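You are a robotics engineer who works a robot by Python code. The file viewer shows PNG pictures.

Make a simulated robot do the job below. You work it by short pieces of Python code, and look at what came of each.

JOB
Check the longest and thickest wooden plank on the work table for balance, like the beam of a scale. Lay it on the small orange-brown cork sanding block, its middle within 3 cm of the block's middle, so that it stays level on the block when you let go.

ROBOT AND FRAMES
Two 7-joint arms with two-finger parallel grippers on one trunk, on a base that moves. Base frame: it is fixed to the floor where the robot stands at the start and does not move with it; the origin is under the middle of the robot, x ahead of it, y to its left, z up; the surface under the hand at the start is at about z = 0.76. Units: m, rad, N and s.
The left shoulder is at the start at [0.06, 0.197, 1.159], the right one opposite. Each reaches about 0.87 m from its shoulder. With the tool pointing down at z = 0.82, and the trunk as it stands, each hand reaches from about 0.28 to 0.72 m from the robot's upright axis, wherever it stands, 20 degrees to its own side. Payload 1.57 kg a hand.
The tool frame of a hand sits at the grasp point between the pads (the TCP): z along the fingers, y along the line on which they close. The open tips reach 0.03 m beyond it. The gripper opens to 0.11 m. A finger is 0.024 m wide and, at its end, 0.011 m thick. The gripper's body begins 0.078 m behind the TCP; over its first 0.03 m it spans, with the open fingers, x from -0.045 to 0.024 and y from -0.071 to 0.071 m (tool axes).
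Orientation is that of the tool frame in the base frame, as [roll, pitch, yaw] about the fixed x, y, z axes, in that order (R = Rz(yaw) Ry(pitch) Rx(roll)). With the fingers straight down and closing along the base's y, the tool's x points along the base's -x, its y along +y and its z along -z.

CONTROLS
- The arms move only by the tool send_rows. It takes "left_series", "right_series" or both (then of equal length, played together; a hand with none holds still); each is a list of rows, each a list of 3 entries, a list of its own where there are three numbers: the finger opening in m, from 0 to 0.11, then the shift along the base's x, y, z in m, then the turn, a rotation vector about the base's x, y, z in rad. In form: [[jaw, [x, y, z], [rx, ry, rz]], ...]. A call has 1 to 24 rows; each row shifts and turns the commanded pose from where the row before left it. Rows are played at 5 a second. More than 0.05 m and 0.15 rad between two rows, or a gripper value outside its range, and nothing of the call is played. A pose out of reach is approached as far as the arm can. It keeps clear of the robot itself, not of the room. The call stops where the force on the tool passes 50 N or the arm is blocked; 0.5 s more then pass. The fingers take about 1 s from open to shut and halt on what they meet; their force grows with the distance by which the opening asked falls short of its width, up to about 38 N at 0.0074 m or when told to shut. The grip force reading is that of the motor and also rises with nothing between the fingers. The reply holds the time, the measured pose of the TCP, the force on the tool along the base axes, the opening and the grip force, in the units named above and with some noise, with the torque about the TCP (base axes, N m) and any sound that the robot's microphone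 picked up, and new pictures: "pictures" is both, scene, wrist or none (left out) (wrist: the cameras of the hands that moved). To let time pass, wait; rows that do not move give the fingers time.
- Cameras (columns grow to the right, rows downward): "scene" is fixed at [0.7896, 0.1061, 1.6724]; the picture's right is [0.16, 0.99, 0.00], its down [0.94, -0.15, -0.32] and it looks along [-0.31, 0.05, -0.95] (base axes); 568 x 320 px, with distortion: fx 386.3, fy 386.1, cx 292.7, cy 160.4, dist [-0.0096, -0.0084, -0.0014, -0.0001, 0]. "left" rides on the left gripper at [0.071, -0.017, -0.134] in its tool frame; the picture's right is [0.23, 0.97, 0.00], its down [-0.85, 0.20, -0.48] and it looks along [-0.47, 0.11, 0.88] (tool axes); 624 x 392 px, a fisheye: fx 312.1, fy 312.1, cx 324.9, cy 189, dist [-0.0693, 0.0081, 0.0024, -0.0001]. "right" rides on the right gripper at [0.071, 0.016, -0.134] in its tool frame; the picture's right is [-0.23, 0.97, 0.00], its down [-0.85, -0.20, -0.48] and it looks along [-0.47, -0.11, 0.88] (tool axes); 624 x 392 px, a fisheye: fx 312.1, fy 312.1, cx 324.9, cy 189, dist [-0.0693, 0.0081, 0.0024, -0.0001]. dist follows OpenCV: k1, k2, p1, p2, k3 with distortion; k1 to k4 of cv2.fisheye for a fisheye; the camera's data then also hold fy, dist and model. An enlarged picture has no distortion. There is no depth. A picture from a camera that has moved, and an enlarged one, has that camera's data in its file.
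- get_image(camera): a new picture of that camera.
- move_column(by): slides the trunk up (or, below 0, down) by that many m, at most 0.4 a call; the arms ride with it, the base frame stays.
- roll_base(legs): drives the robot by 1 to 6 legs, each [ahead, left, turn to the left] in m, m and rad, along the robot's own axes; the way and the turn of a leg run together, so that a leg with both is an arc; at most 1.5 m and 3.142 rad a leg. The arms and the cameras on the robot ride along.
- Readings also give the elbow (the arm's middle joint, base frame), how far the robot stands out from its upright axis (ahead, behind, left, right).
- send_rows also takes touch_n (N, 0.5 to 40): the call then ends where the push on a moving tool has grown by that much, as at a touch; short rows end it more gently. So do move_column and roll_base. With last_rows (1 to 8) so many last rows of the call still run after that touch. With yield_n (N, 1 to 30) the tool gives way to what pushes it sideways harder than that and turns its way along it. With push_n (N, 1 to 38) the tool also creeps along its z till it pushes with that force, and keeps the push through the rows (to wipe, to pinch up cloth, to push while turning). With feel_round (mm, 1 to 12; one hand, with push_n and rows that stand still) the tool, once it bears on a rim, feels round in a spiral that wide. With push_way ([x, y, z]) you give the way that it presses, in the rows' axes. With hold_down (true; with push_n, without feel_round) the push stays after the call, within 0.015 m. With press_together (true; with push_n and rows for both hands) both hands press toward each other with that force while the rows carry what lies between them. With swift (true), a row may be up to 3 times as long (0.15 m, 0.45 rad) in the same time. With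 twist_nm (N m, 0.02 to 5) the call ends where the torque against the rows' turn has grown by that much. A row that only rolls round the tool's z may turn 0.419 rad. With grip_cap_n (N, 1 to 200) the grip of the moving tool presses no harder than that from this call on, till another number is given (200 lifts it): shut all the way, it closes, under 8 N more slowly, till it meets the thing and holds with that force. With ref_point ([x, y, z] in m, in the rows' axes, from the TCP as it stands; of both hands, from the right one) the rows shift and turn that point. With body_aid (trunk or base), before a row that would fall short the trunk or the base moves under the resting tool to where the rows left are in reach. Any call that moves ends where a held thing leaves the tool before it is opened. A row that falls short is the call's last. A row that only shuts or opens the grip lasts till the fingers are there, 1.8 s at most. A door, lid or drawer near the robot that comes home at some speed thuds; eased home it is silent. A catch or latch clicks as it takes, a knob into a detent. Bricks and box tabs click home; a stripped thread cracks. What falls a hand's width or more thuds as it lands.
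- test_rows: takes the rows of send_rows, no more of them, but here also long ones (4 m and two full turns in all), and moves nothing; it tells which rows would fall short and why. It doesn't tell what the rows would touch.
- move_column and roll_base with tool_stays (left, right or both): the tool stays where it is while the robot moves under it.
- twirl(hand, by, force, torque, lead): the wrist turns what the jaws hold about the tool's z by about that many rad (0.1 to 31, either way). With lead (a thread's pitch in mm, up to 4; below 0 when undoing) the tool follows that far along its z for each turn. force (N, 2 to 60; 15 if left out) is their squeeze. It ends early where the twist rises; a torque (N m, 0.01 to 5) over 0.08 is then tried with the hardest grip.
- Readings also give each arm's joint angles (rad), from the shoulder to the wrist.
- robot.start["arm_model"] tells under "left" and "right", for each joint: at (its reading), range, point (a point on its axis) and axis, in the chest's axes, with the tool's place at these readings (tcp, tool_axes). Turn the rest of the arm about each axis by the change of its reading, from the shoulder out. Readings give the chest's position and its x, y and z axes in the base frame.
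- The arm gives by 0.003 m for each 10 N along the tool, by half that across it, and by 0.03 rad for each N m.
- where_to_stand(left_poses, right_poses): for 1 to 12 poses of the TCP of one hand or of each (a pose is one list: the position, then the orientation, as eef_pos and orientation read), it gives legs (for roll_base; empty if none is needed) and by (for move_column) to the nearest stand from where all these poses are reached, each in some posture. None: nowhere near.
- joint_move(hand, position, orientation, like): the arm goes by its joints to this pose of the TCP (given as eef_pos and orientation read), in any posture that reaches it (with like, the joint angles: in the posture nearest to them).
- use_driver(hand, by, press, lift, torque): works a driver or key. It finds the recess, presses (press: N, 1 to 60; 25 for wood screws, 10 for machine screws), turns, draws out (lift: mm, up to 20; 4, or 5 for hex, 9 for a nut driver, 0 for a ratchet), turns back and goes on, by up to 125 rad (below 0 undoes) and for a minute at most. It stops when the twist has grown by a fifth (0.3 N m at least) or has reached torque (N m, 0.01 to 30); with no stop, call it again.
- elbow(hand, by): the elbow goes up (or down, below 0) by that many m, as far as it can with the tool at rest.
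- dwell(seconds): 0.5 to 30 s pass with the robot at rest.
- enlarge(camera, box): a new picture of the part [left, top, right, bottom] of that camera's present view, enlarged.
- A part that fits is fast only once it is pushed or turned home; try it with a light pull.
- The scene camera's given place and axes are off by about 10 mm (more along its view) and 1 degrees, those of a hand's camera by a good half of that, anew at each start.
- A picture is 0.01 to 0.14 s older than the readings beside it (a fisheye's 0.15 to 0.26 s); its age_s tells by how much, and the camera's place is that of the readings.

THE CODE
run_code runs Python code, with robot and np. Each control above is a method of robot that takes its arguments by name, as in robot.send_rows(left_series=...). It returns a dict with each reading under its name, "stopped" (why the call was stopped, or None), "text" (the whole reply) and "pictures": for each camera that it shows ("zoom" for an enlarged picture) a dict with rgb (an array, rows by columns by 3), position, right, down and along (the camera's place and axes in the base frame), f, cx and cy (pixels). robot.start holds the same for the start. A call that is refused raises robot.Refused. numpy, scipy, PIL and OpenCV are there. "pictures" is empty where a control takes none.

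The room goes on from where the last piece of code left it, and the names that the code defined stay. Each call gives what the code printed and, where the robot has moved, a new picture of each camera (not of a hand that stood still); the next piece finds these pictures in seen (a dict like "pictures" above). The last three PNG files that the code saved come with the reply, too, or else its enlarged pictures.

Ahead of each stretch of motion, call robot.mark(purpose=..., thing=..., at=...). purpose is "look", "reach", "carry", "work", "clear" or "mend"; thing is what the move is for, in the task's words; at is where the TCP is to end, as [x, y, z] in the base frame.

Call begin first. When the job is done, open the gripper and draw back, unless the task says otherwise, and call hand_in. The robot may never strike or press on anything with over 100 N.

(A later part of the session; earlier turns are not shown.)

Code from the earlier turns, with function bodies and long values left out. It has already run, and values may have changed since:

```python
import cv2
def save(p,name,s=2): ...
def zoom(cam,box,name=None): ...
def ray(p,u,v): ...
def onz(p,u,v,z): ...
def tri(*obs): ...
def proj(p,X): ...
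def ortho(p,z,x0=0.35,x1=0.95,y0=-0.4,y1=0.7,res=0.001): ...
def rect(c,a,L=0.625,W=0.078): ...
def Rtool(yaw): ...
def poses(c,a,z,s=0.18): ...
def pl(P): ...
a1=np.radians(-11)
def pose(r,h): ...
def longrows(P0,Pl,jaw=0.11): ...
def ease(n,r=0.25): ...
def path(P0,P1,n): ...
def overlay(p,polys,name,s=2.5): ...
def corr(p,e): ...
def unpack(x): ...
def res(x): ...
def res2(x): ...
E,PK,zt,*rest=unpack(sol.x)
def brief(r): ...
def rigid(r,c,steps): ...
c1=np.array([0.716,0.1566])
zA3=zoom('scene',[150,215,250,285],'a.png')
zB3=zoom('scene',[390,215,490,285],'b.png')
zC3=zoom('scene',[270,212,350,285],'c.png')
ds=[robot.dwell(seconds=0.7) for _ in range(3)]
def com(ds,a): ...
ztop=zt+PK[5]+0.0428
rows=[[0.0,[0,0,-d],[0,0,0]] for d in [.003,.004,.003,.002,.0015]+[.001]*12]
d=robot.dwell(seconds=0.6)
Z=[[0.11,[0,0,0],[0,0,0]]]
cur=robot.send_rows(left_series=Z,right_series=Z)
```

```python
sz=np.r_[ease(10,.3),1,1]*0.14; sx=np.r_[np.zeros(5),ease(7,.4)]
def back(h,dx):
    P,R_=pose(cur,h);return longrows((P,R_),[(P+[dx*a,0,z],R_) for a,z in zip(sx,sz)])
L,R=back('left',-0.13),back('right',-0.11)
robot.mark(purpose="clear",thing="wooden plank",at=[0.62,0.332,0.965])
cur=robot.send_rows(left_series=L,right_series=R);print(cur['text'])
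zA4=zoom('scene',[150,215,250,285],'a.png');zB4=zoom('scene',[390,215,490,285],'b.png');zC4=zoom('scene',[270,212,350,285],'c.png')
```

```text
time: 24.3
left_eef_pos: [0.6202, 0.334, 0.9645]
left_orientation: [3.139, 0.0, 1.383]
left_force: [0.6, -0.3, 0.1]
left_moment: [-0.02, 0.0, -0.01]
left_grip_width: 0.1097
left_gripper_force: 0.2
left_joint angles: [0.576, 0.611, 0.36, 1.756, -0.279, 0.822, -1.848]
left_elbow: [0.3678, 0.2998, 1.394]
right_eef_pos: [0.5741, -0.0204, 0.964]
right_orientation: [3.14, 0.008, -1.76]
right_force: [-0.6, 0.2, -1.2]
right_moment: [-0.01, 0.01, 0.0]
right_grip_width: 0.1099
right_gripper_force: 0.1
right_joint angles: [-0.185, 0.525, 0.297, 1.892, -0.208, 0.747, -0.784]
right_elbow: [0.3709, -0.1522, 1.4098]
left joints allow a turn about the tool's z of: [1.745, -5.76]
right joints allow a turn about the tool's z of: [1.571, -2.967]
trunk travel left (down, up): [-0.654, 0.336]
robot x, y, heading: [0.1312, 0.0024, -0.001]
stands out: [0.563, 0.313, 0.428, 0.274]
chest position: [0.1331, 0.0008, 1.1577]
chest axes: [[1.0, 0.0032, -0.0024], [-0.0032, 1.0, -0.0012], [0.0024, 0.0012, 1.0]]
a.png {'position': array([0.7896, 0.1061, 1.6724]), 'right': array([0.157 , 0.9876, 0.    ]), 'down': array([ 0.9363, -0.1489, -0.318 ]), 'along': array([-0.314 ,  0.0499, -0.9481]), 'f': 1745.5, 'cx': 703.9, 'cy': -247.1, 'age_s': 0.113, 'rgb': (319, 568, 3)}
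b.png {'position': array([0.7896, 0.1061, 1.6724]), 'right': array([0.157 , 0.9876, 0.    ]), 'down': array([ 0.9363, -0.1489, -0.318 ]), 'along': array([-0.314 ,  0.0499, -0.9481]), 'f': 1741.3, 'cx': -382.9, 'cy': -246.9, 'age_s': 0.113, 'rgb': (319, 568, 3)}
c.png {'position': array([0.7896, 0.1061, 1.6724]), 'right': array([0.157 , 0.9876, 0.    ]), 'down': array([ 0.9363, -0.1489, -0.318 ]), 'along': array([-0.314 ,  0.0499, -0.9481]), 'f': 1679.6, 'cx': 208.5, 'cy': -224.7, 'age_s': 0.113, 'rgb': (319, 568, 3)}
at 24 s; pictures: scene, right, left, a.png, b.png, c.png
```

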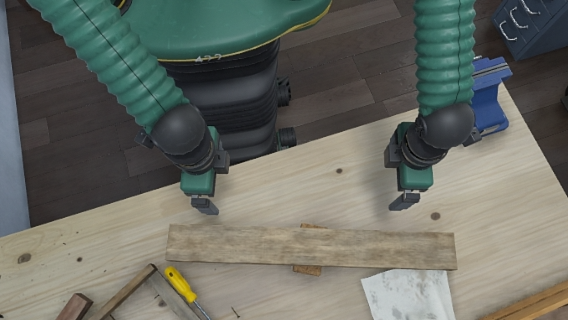

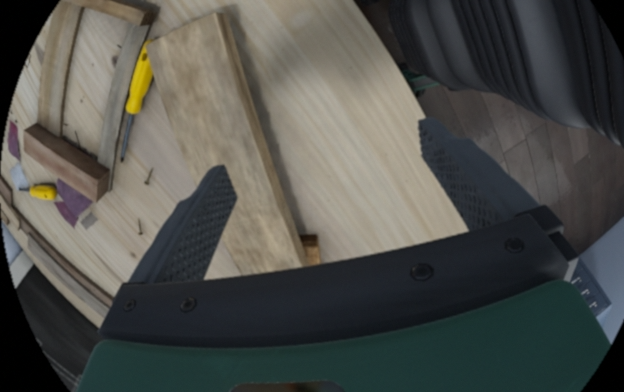

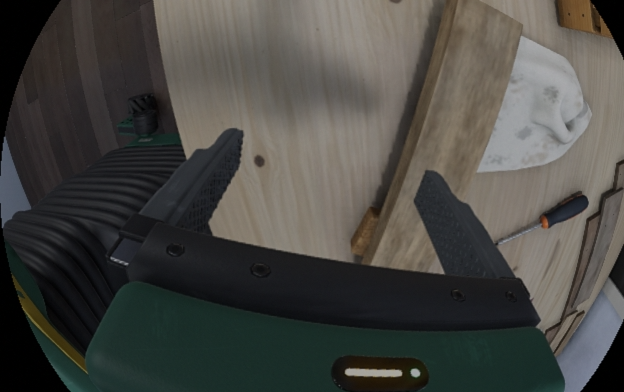

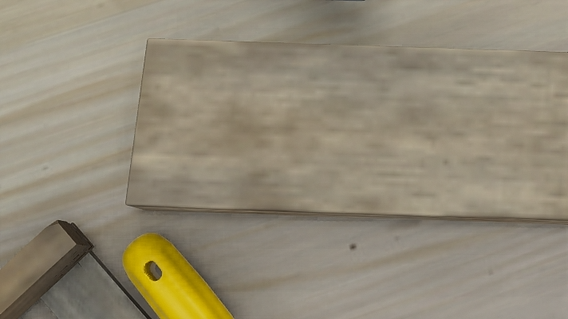

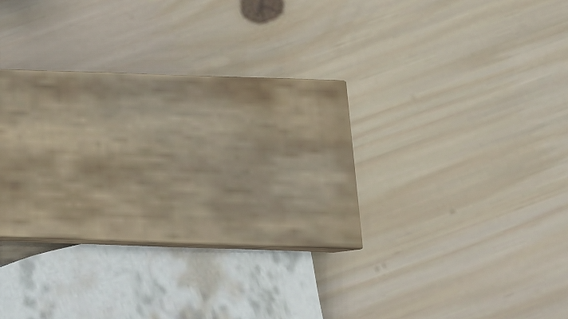

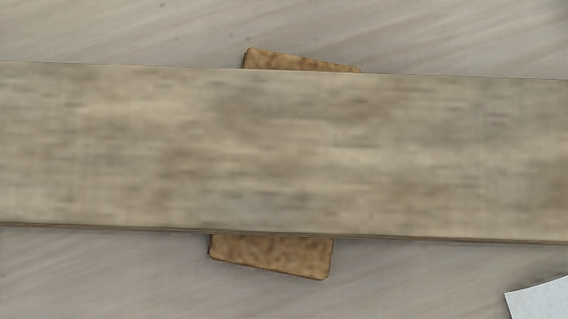

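```python
S2=dict(seen)
cs=lambda p:corr(p,E['s']);pl_=corr(S2['left'],E['l']);pr_=corr(S2['right'],E['r'])
print('NR',tri((cs(zA4),147,39),(pr_,216,13)),'FR',tri((cs(zA4),126,204),(pr_,148,45)),'FL',tri((cs(zB4),362,247),(pl_,522,24)))
T=[onz(cs(p),u,v,0.822) for p,u,v in[(zA4,147,39),(zA4,126,204),(zB4,362,247),(zB4,346,81)]]
print(np.mean(T,0),c1,np.linalg.norm(T[1]-T[2]))
robot.dwell(seconds=2)
zA5=zoom('scene',[150,215,250,285]);zB5=zoom('scene',[390,215,490,285])
g=lambda p:p['rgb'].mean(2).astype(np.float32)
print(cv2.phaseCorrelate(g(zA4)[30:220,110:],g(zA5)[30:220,110:]),cv2.phaseCorrelate(g(zB4)[60:260,:380],g(zB5)[60:260,:380]))
overlay(corr(robot.get_image(camera='left')['pictures']['left'],E['l']),[(T,(255,0,0))],'a.png');overlay(corr(robot.get_image(camera='right')['pictures']['right'],E['r']),[(T,(255,0,0))],'b.png')
```

```text
NR (array([ 0.6171, -0.1433,  0.8237]), [0.0011, 0.0011]) FR (array([ 0.6937, -0.1588,  0.8194]), [0.0012, 0.0012]) FL (array([0.8114, 0.456 , 0.8239]), [0.0008, 0.0008])
[0.7144 0.1565 0.822 ] [0.716  0.1566] 0.6280099519233597
None {'position': array([0.7896, 0.1061, 1.6724]), 'right': array([0.157 , 0.9876, 0.    ]), 'down': array([ 0.9363, -0.1489, -0.318 ]), 'along': array([-0.314 ,  0.0499, -0.9481]), 'f': 1745.5, 'cx': 703.9, 'cy': -247.1, 'age_s': 0.112, 'rgb': (319, 568, 3)}
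None {'position': array([0.7896, 0.1061, 1.6724]), 'right': array([0.157 , 0.9876, 0.    ]), 'down': array([ 0.9363, -0.1489, -0.318 ]), 'along': array([-0.314 ,  0.0499, -0.9481]), 'f': 1741.3, 'cx': -382.9, 'cy': -246.9, 'age_s': 0.112, 'rgb': (319, 568, 3)}
((-0.004975752378612697, 0.0240879376718226), 0.9594628557562828) ((-0.0167852532546533, -0.003242713373865058), 0.984593063990275)
at 26 s; pictures: scene, a.png, b.png
```

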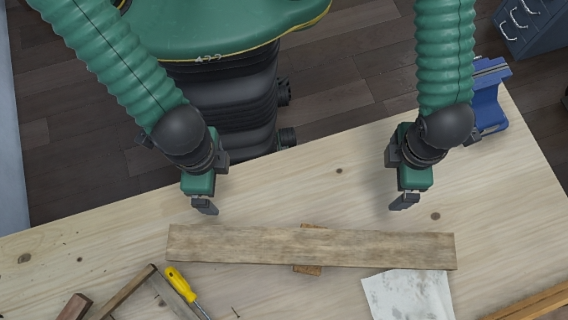

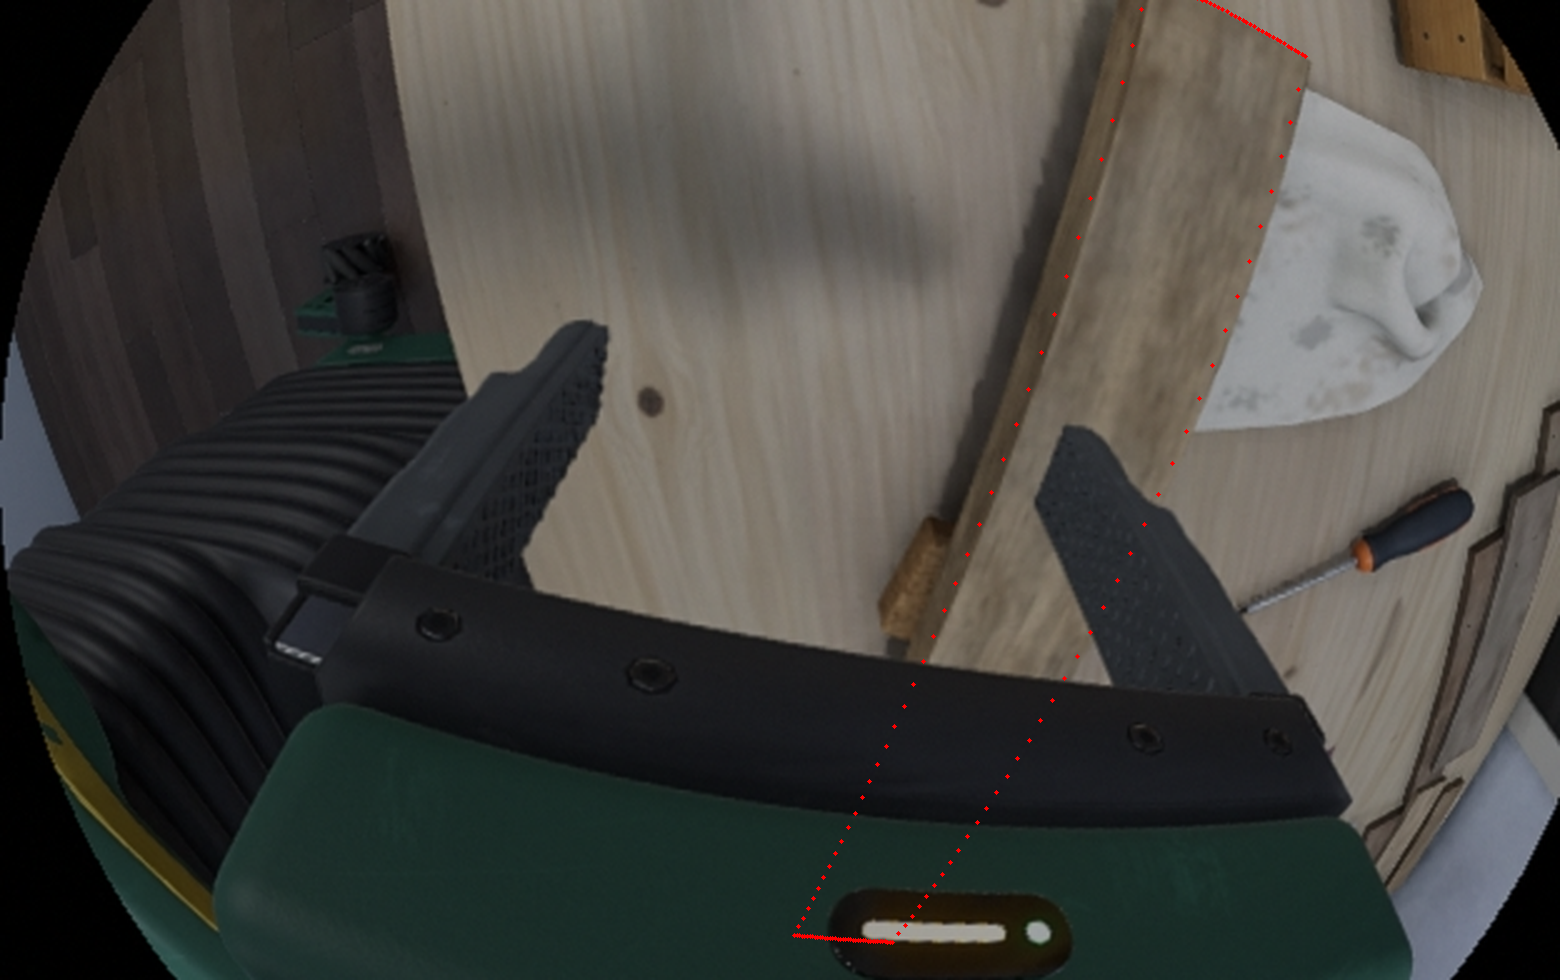

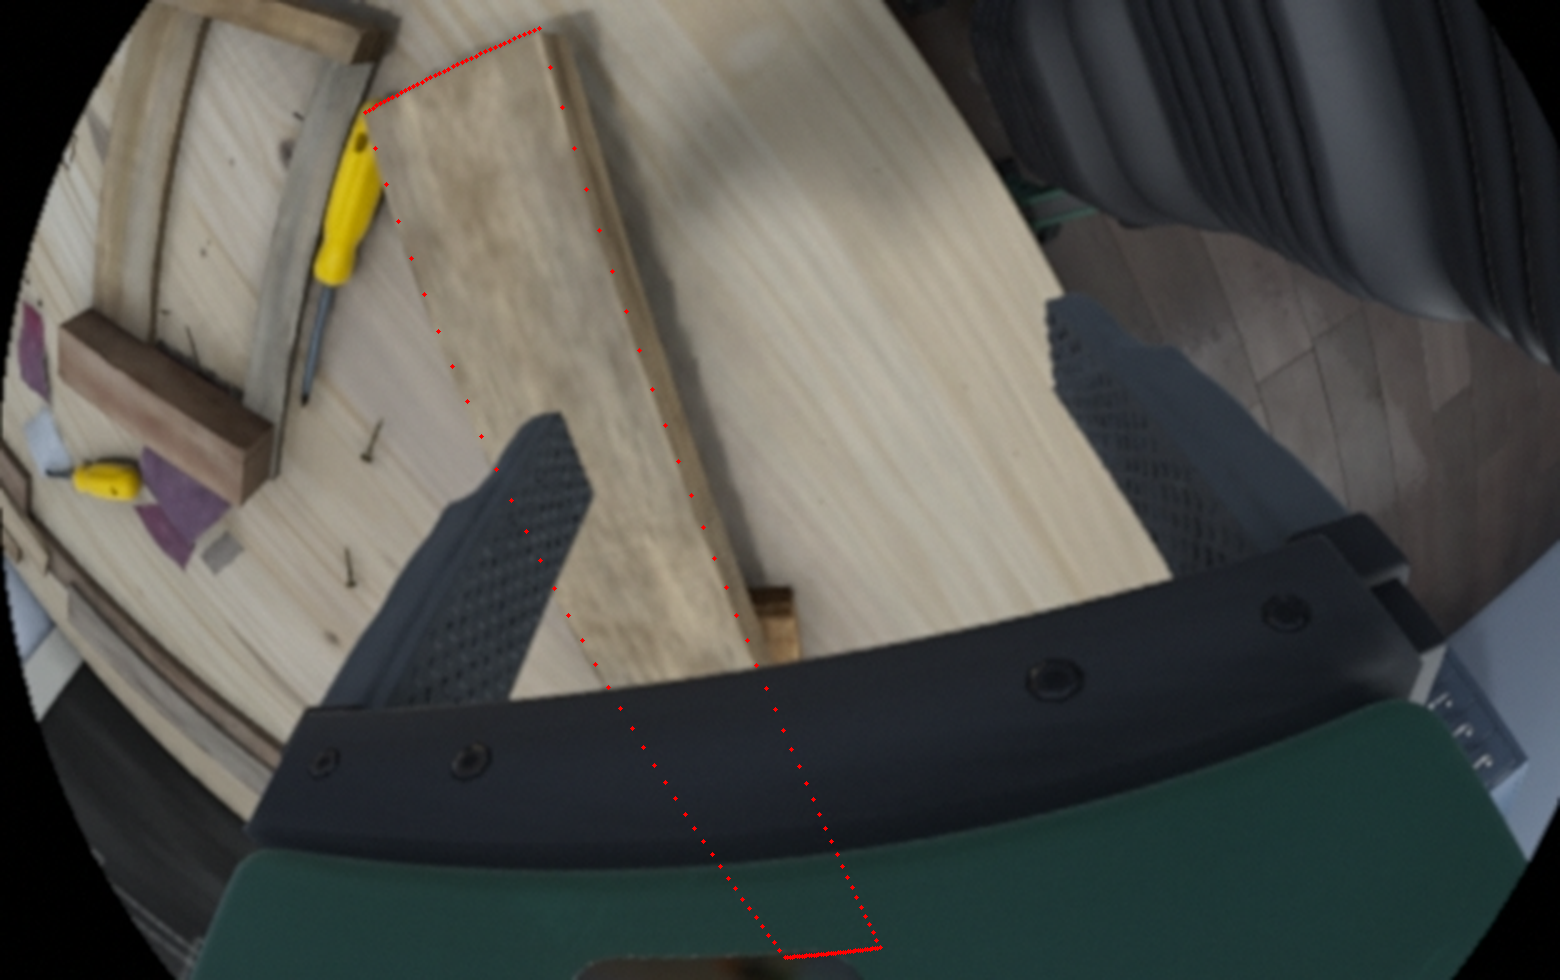

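Request:
hand_in()

```text
Handed in.
```

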